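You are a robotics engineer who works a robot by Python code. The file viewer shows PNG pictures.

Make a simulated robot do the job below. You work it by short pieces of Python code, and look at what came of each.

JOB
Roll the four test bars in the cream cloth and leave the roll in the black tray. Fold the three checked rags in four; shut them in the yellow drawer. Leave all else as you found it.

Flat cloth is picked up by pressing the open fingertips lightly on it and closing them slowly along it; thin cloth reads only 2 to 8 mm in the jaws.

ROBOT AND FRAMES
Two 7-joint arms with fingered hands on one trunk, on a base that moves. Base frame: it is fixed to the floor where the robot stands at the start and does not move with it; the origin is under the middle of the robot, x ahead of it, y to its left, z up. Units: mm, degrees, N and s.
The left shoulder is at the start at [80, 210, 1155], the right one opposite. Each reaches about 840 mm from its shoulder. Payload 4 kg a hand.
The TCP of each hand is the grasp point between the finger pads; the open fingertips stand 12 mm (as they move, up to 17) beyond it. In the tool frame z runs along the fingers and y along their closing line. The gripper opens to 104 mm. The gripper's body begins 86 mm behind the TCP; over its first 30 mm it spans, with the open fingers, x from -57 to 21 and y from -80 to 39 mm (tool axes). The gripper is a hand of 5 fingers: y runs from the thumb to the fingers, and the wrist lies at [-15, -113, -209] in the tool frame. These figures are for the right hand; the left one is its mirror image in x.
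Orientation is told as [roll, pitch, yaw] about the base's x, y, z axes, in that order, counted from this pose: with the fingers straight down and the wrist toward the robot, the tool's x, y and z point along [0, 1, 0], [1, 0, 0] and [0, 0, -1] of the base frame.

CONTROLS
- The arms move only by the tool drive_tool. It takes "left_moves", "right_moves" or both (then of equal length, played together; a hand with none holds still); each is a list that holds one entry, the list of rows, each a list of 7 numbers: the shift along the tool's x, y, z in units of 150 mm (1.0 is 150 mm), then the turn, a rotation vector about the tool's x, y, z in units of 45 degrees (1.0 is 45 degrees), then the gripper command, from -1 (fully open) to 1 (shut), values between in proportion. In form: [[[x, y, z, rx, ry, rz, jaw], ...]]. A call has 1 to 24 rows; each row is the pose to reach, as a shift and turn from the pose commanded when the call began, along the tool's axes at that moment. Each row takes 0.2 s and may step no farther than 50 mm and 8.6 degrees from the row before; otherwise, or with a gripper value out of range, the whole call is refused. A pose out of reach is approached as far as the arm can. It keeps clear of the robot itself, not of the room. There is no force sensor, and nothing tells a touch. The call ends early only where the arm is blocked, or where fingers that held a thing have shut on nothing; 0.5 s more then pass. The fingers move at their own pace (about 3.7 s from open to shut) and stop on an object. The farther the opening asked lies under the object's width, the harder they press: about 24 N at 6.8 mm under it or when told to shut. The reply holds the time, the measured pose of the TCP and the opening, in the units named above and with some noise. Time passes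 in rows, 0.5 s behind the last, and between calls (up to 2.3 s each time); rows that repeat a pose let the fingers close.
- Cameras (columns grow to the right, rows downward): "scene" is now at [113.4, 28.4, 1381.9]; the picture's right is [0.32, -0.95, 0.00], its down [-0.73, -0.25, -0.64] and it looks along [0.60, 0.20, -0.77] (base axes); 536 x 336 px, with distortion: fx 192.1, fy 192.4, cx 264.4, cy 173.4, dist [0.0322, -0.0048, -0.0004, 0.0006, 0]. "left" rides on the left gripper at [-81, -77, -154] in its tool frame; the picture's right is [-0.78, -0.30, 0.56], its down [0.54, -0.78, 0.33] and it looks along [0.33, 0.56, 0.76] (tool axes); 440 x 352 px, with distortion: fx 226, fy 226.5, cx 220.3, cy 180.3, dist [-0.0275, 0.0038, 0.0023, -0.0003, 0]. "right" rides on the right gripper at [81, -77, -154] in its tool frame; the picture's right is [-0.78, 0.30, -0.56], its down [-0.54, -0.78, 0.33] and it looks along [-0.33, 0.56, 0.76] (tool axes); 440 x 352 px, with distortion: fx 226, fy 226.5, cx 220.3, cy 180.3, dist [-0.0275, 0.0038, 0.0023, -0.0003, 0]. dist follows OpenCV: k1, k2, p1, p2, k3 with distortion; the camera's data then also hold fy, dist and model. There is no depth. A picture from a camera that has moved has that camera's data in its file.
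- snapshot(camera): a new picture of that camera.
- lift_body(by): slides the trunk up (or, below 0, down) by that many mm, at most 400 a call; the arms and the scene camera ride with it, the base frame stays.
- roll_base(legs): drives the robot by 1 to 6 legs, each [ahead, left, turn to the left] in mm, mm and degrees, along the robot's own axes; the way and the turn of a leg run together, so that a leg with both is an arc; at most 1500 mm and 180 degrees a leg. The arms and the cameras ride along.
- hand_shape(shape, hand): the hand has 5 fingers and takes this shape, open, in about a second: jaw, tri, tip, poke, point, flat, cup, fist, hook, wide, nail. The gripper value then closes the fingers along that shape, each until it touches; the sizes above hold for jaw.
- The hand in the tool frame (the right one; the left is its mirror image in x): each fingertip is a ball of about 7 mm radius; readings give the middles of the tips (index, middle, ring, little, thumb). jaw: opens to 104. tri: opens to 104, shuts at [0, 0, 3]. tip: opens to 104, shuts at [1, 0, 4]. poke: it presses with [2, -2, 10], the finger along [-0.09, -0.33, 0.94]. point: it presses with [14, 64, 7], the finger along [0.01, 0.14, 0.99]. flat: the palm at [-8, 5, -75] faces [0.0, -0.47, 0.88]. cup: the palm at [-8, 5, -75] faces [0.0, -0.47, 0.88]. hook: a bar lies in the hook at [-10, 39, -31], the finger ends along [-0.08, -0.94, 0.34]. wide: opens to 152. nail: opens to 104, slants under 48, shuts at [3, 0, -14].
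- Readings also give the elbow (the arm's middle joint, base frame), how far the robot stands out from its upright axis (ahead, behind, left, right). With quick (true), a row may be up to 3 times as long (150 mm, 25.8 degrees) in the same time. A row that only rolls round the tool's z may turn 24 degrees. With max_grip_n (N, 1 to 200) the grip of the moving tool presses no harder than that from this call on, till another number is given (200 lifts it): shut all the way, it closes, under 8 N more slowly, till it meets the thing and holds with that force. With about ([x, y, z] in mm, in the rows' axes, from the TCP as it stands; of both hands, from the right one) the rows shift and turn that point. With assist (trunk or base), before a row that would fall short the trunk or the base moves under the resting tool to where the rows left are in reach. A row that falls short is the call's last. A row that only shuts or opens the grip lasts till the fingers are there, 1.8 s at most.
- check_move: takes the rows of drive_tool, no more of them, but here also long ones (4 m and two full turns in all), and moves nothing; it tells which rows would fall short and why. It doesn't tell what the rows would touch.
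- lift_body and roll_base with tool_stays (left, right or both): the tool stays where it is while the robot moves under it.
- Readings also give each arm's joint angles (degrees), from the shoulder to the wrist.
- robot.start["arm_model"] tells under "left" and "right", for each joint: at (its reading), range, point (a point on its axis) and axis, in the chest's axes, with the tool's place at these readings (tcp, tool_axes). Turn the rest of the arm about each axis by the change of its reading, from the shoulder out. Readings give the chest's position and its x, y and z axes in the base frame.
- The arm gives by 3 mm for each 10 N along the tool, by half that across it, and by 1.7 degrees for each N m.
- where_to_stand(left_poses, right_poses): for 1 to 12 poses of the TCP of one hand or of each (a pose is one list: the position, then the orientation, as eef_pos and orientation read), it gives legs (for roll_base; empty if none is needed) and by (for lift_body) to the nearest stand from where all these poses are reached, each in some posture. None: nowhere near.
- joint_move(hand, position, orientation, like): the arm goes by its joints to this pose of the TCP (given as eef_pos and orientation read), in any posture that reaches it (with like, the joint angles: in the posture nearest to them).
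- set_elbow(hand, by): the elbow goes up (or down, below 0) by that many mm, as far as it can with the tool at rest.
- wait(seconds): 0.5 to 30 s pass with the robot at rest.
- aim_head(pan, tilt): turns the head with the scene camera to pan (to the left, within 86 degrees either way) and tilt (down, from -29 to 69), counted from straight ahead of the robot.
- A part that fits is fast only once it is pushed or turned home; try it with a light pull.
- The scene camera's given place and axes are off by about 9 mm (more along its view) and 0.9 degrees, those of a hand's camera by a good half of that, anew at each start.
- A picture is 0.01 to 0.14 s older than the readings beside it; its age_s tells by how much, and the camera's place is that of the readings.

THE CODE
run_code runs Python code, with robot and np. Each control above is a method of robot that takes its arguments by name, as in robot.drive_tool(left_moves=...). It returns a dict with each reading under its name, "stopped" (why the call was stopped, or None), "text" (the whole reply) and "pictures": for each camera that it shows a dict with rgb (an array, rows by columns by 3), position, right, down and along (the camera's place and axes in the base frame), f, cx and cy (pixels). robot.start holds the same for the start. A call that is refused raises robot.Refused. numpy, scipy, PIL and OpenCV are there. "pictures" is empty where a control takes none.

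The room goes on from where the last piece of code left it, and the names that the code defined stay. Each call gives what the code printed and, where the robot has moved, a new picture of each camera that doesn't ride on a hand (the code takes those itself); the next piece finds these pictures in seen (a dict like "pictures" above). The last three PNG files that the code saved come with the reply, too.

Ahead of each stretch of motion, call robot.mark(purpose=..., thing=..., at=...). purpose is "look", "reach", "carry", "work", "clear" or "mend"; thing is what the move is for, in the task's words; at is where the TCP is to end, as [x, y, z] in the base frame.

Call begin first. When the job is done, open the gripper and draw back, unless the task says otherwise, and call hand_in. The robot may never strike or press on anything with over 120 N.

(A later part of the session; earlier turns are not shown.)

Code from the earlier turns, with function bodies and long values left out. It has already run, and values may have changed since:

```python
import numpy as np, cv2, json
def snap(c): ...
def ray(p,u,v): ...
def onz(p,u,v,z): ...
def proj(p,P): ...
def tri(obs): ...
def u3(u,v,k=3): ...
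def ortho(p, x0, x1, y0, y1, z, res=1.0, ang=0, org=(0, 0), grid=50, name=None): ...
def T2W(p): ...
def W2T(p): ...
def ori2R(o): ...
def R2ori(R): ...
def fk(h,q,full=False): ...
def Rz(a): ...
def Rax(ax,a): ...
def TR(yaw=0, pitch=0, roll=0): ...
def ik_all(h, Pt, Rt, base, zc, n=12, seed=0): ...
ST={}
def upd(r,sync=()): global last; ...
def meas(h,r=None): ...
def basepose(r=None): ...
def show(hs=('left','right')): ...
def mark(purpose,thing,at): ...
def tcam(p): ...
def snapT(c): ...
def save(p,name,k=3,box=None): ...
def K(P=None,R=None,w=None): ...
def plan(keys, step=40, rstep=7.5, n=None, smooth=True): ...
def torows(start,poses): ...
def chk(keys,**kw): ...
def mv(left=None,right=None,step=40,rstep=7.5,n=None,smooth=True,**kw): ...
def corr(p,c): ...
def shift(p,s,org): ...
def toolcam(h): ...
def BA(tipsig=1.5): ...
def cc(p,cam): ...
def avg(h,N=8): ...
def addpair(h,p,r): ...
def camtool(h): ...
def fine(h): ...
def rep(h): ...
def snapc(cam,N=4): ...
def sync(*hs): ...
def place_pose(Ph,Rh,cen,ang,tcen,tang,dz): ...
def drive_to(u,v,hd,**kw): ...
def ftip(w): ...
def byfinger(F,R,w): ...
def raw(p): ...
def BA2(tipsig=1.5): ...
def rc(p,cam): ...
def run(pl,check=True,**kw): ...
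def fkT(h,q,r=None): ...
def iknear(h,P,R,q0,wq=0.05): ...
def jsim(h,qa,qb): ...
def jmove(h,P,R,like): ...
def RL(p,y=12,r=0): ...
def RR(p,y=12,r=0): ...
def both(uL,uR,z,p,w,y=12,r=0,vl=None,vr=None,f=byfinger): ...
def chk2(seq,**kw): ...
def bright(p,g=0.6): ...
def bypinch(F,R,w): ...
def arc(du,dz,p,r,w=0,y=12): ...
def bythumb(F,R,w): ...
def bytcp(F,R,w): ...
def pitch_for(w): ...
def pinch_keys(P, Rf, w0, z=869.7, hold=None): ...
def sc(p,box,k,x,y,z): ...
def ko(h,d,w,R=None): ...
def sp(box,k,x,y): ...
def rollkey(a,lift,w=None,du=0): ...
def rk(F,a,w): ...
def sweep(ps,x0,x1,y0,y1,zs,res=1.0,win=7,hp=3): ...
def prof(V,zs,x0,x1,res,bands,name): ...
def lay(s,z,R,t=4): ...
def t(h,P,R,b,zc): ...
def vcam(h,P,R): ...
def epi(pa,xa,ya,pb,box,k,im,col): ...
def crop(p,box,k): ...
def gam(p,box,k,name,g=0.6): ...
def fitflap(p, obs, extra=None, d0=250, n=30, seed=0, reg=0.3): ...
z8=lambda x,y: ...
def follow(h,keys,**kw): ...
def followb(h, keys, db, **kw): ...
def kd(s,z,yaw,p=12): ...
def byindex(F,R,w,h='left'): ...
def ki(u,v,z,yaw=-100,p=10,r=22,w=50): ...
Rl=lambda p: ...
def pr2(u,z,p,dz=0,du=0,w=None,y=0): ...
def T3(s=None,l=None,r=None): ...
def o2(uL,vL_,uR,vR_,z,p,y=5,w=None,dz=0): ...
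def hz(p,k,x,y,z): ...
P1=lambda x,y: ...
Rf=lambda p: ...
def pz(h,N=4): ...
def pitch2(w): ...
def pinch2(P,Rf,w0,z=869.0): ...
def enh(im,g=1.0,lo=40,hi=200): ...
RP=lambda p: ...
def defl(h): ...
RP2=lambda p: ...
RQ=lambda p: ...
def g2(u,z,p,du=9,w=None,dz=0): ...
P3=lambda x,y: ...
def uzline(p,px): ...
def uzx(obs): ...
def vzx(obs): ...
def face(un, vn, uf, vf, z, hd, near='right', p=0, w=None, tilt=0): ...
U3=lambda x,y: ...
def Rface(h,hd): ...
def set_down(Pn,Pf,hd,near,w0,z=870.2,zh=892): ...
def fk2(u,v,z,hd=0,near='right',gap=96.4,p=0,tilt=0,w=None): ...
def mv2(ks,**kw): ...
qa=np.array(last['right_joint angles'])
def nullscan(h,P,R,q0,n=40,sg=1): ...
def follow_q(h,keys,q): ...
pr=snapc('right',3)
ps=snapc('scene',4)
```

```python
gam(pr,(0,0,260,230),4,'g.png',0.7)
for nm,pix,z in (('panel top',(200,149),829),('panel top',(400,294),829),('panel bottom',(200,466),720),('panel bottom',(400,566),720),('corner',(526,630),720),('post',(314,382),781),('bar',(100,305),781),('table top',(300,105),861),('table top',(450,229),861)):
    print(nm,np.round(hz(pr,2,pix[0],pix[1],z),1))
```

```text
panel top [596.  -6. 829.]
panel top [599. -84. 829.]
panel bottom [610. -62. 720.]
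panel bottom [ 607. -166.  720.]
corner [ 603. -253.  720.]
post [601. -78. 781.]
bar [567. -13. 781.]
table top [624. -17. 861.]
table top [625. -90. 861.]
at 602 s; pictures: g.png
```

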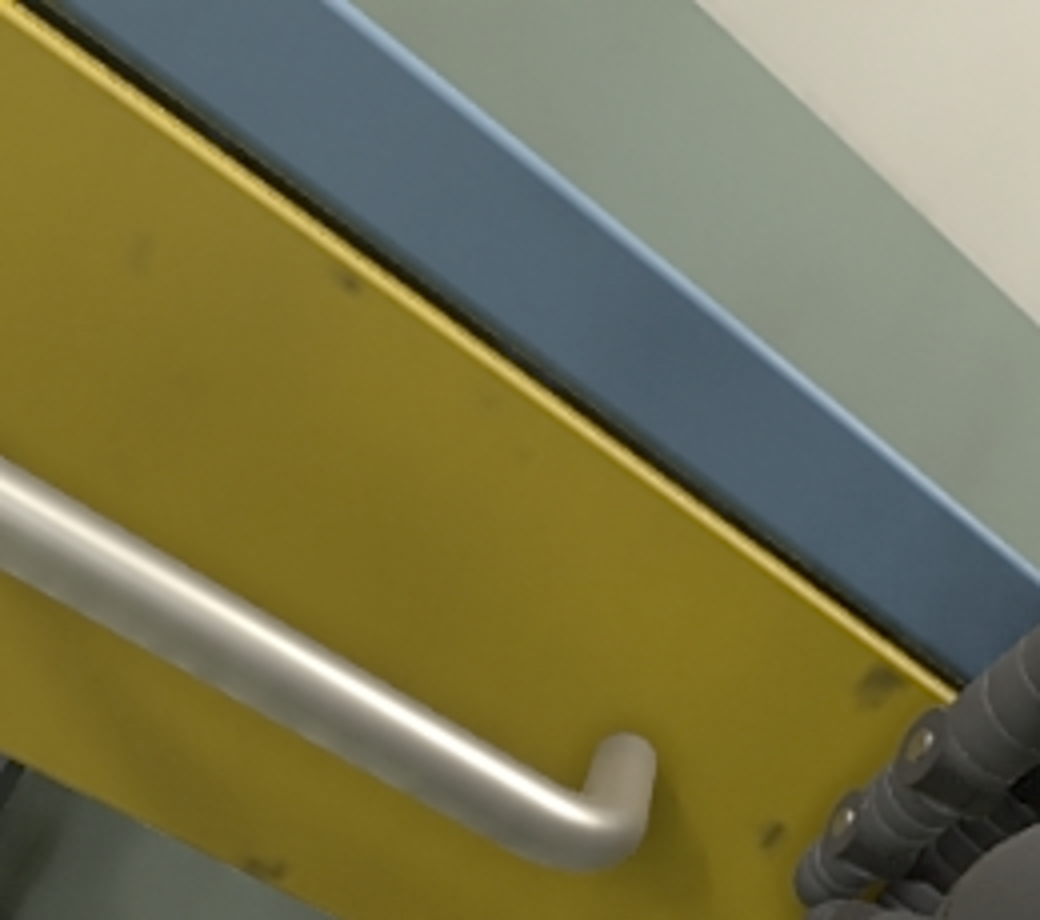

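```python
mark('work','yellow drawer',(596,-132,783))
r=mv(right=[K((596,-132.3,783))],n=[1])
show(('right',));rep('right')
pr2=snapc('right',3);save(pr2,'r.png',2)
print(hz(pr2,2,526,630,720))
```

```text
t 603.5 base [ -45.4 -113.1    0.4] chest z 1227.8
right P [ 593.  -130.7  784.6] ori [  0.1 -44.2  -1.2] err [-3.   1.6  1.6] w 0.0 q [6.8, 37.4, -84.7, 48.4, -57.3, -53.6, 119.8] elb [ 211. -363.  988.]
right P [ 592.5 -130.6  784.4] err [-3.5  1.7  1.4] roterr [ 0.1 -0.2 -0.3] w 0.0 tipz [783.8 781.  786.8 797.1 777. ] tips [[6, 3, 4], [-11, -2, 2], [-28, 4, 0], [-42, 6, -12], [0, -7, 3]] chest 1227.8 t 603.5
[ 605. -253.  720.]
at 605 s; pictures: scene, r.png
```

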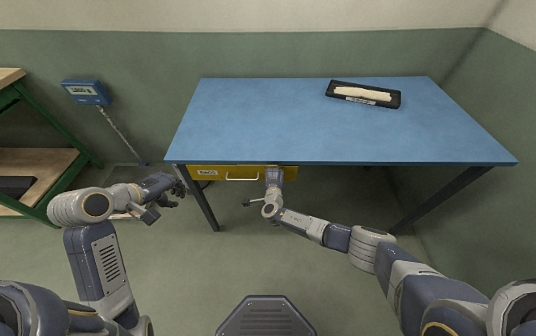

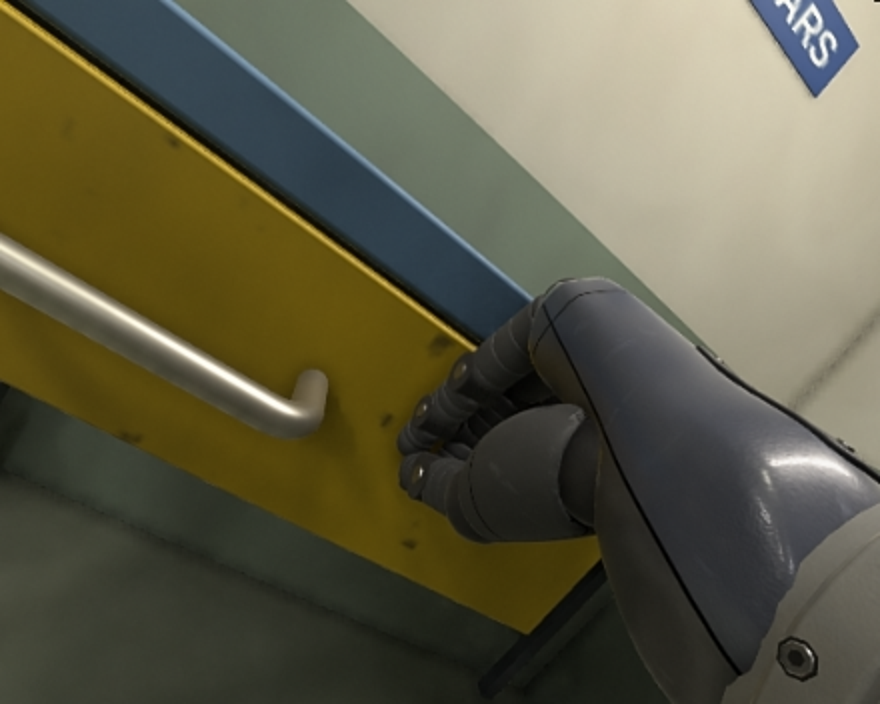

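```python
mark('clear','yellow drawer',(430,-140,800))
r=mv(right=[K((545,-133,786),None,0),K((430,-140,800),TR(-0.85,-40,0),104)],left=[K(None,None,50),K(None,None,104)],step=25,n=[2,7])
show()
ps=snapc('scene',4);save(ps,'s.png',2)
pr3=snapc('right',3);save(pr3,'r.png',2)
gam(ps,(310,65,420,125),8,'t.png',1.0)
```

```text
t 607.8 base [ -45.3 -113.1    0.4] chest z 1227.8
left P [361.4 152.8 959.6] ori [ -0.2  -8.1 -19.5] err [-1.4  1.  -0. ] w 100.8 q [77.6, 14.8, -52.5, 124.4, 40.1, -92.7, -24.9] elb [ 28. 164. 935.]
right P [ 430.4 -139.   800.3] ori [ -0.  -40.   -0.8] err [0.4 1.  0.3] w 96.1 q [45.9, 23.9, -119.4, 84.2, -61.0, -67.8, 103.2] elb [ 113. -428.  958.]
at 613 s; pictures: scene, s.png, r.png, t.png
```

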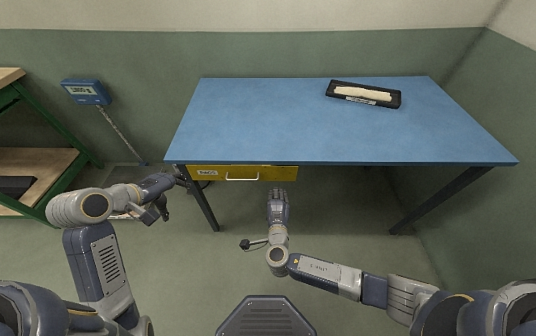

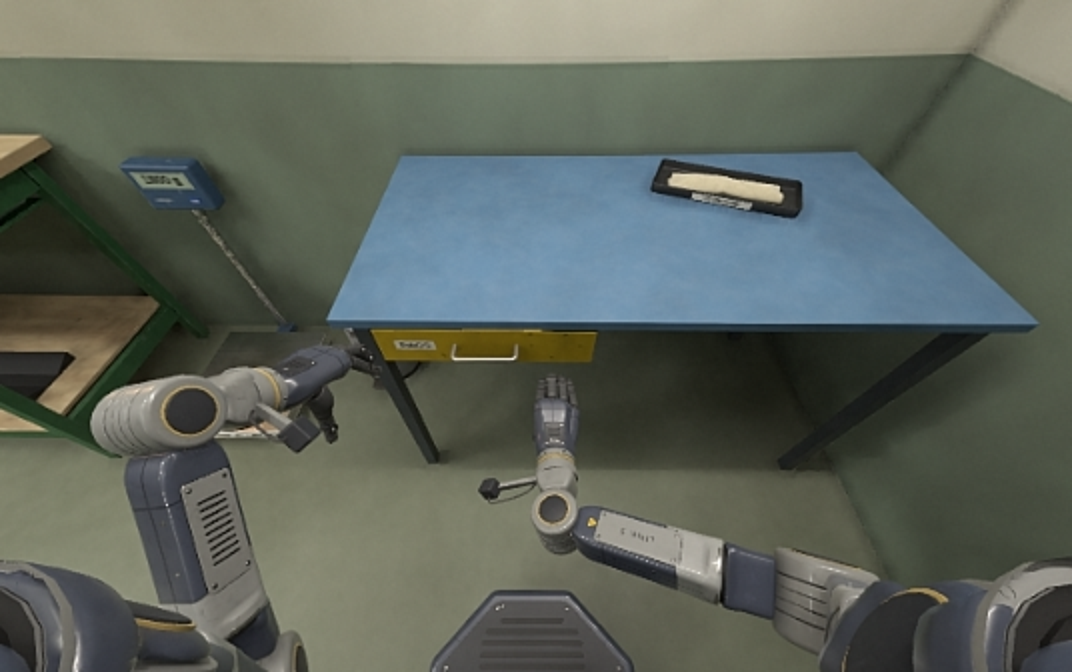

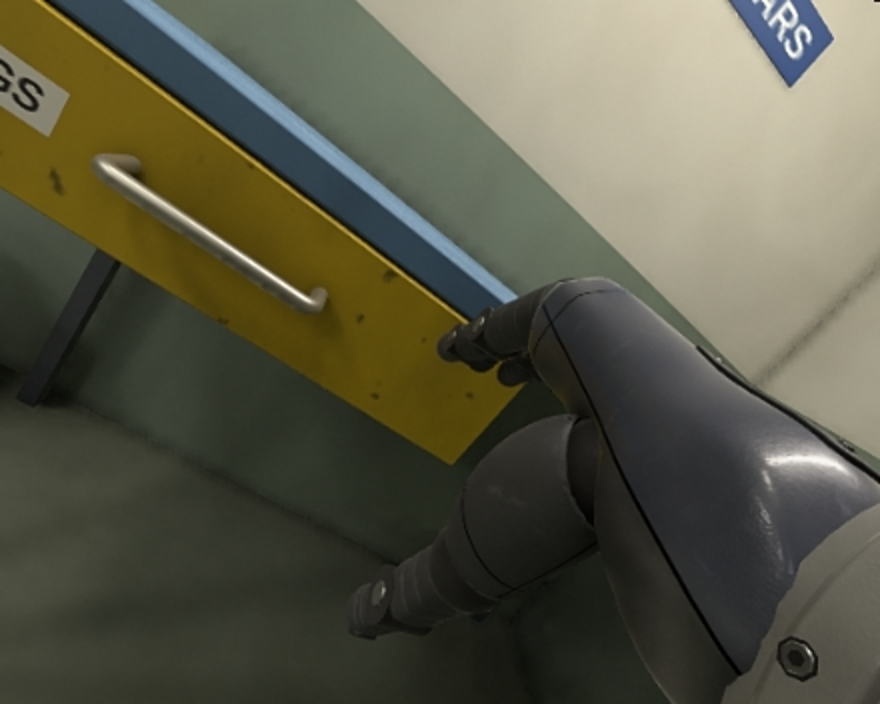

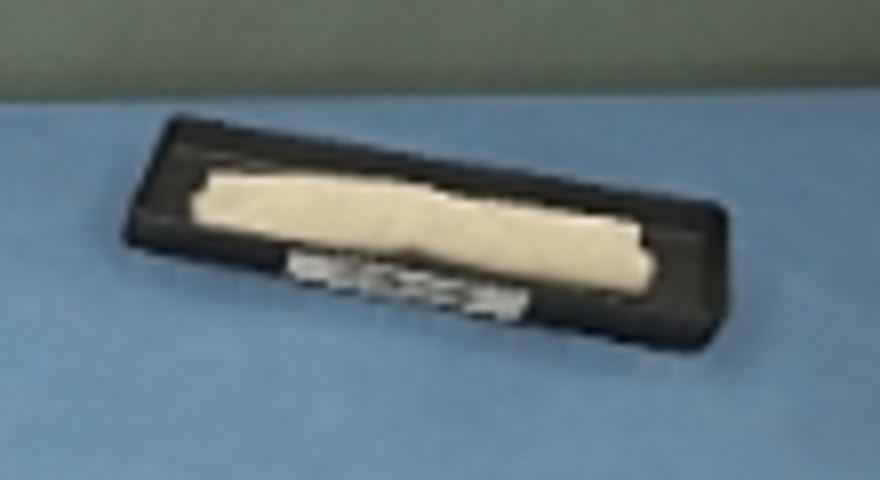

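```python
print('corner',hz(pr3,2,452,464,720),'bar',hz(pr3,2,200,236,781))
print('scene bar',hz(ps,2,485,358,781))
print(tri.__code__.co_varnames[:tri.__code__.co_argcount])
def rayk(p,x,y,k=2): return ray(p,(x+.5)/k-.5,(y+.5)/k-.5)
def tri2(a,b):
    A=np.zeros((3,3));B=np.zeros(3)
    for o,d in (a,b):
        d=d/np.linalg.norm(d);M=np.eye(3)-np.outer(d,d);A+=M;B+=M@o
    return np.linalg.solve(A,B).round(1)
print('corner',tri2(rayk(pr2,526,633),rayk(pr3,452,464)),'spot',tri2(rayk(pr2,386,420),rayk(pr3,360,318)))
```

```text
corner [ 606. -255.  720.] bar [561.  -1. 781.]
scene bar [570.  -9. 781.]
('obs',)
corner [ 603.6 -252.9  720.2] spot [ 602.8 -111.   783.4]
at 613 s; pictures: none, as the robot has not moved
```

Request:
hand_in()

```text
Handed in.
```

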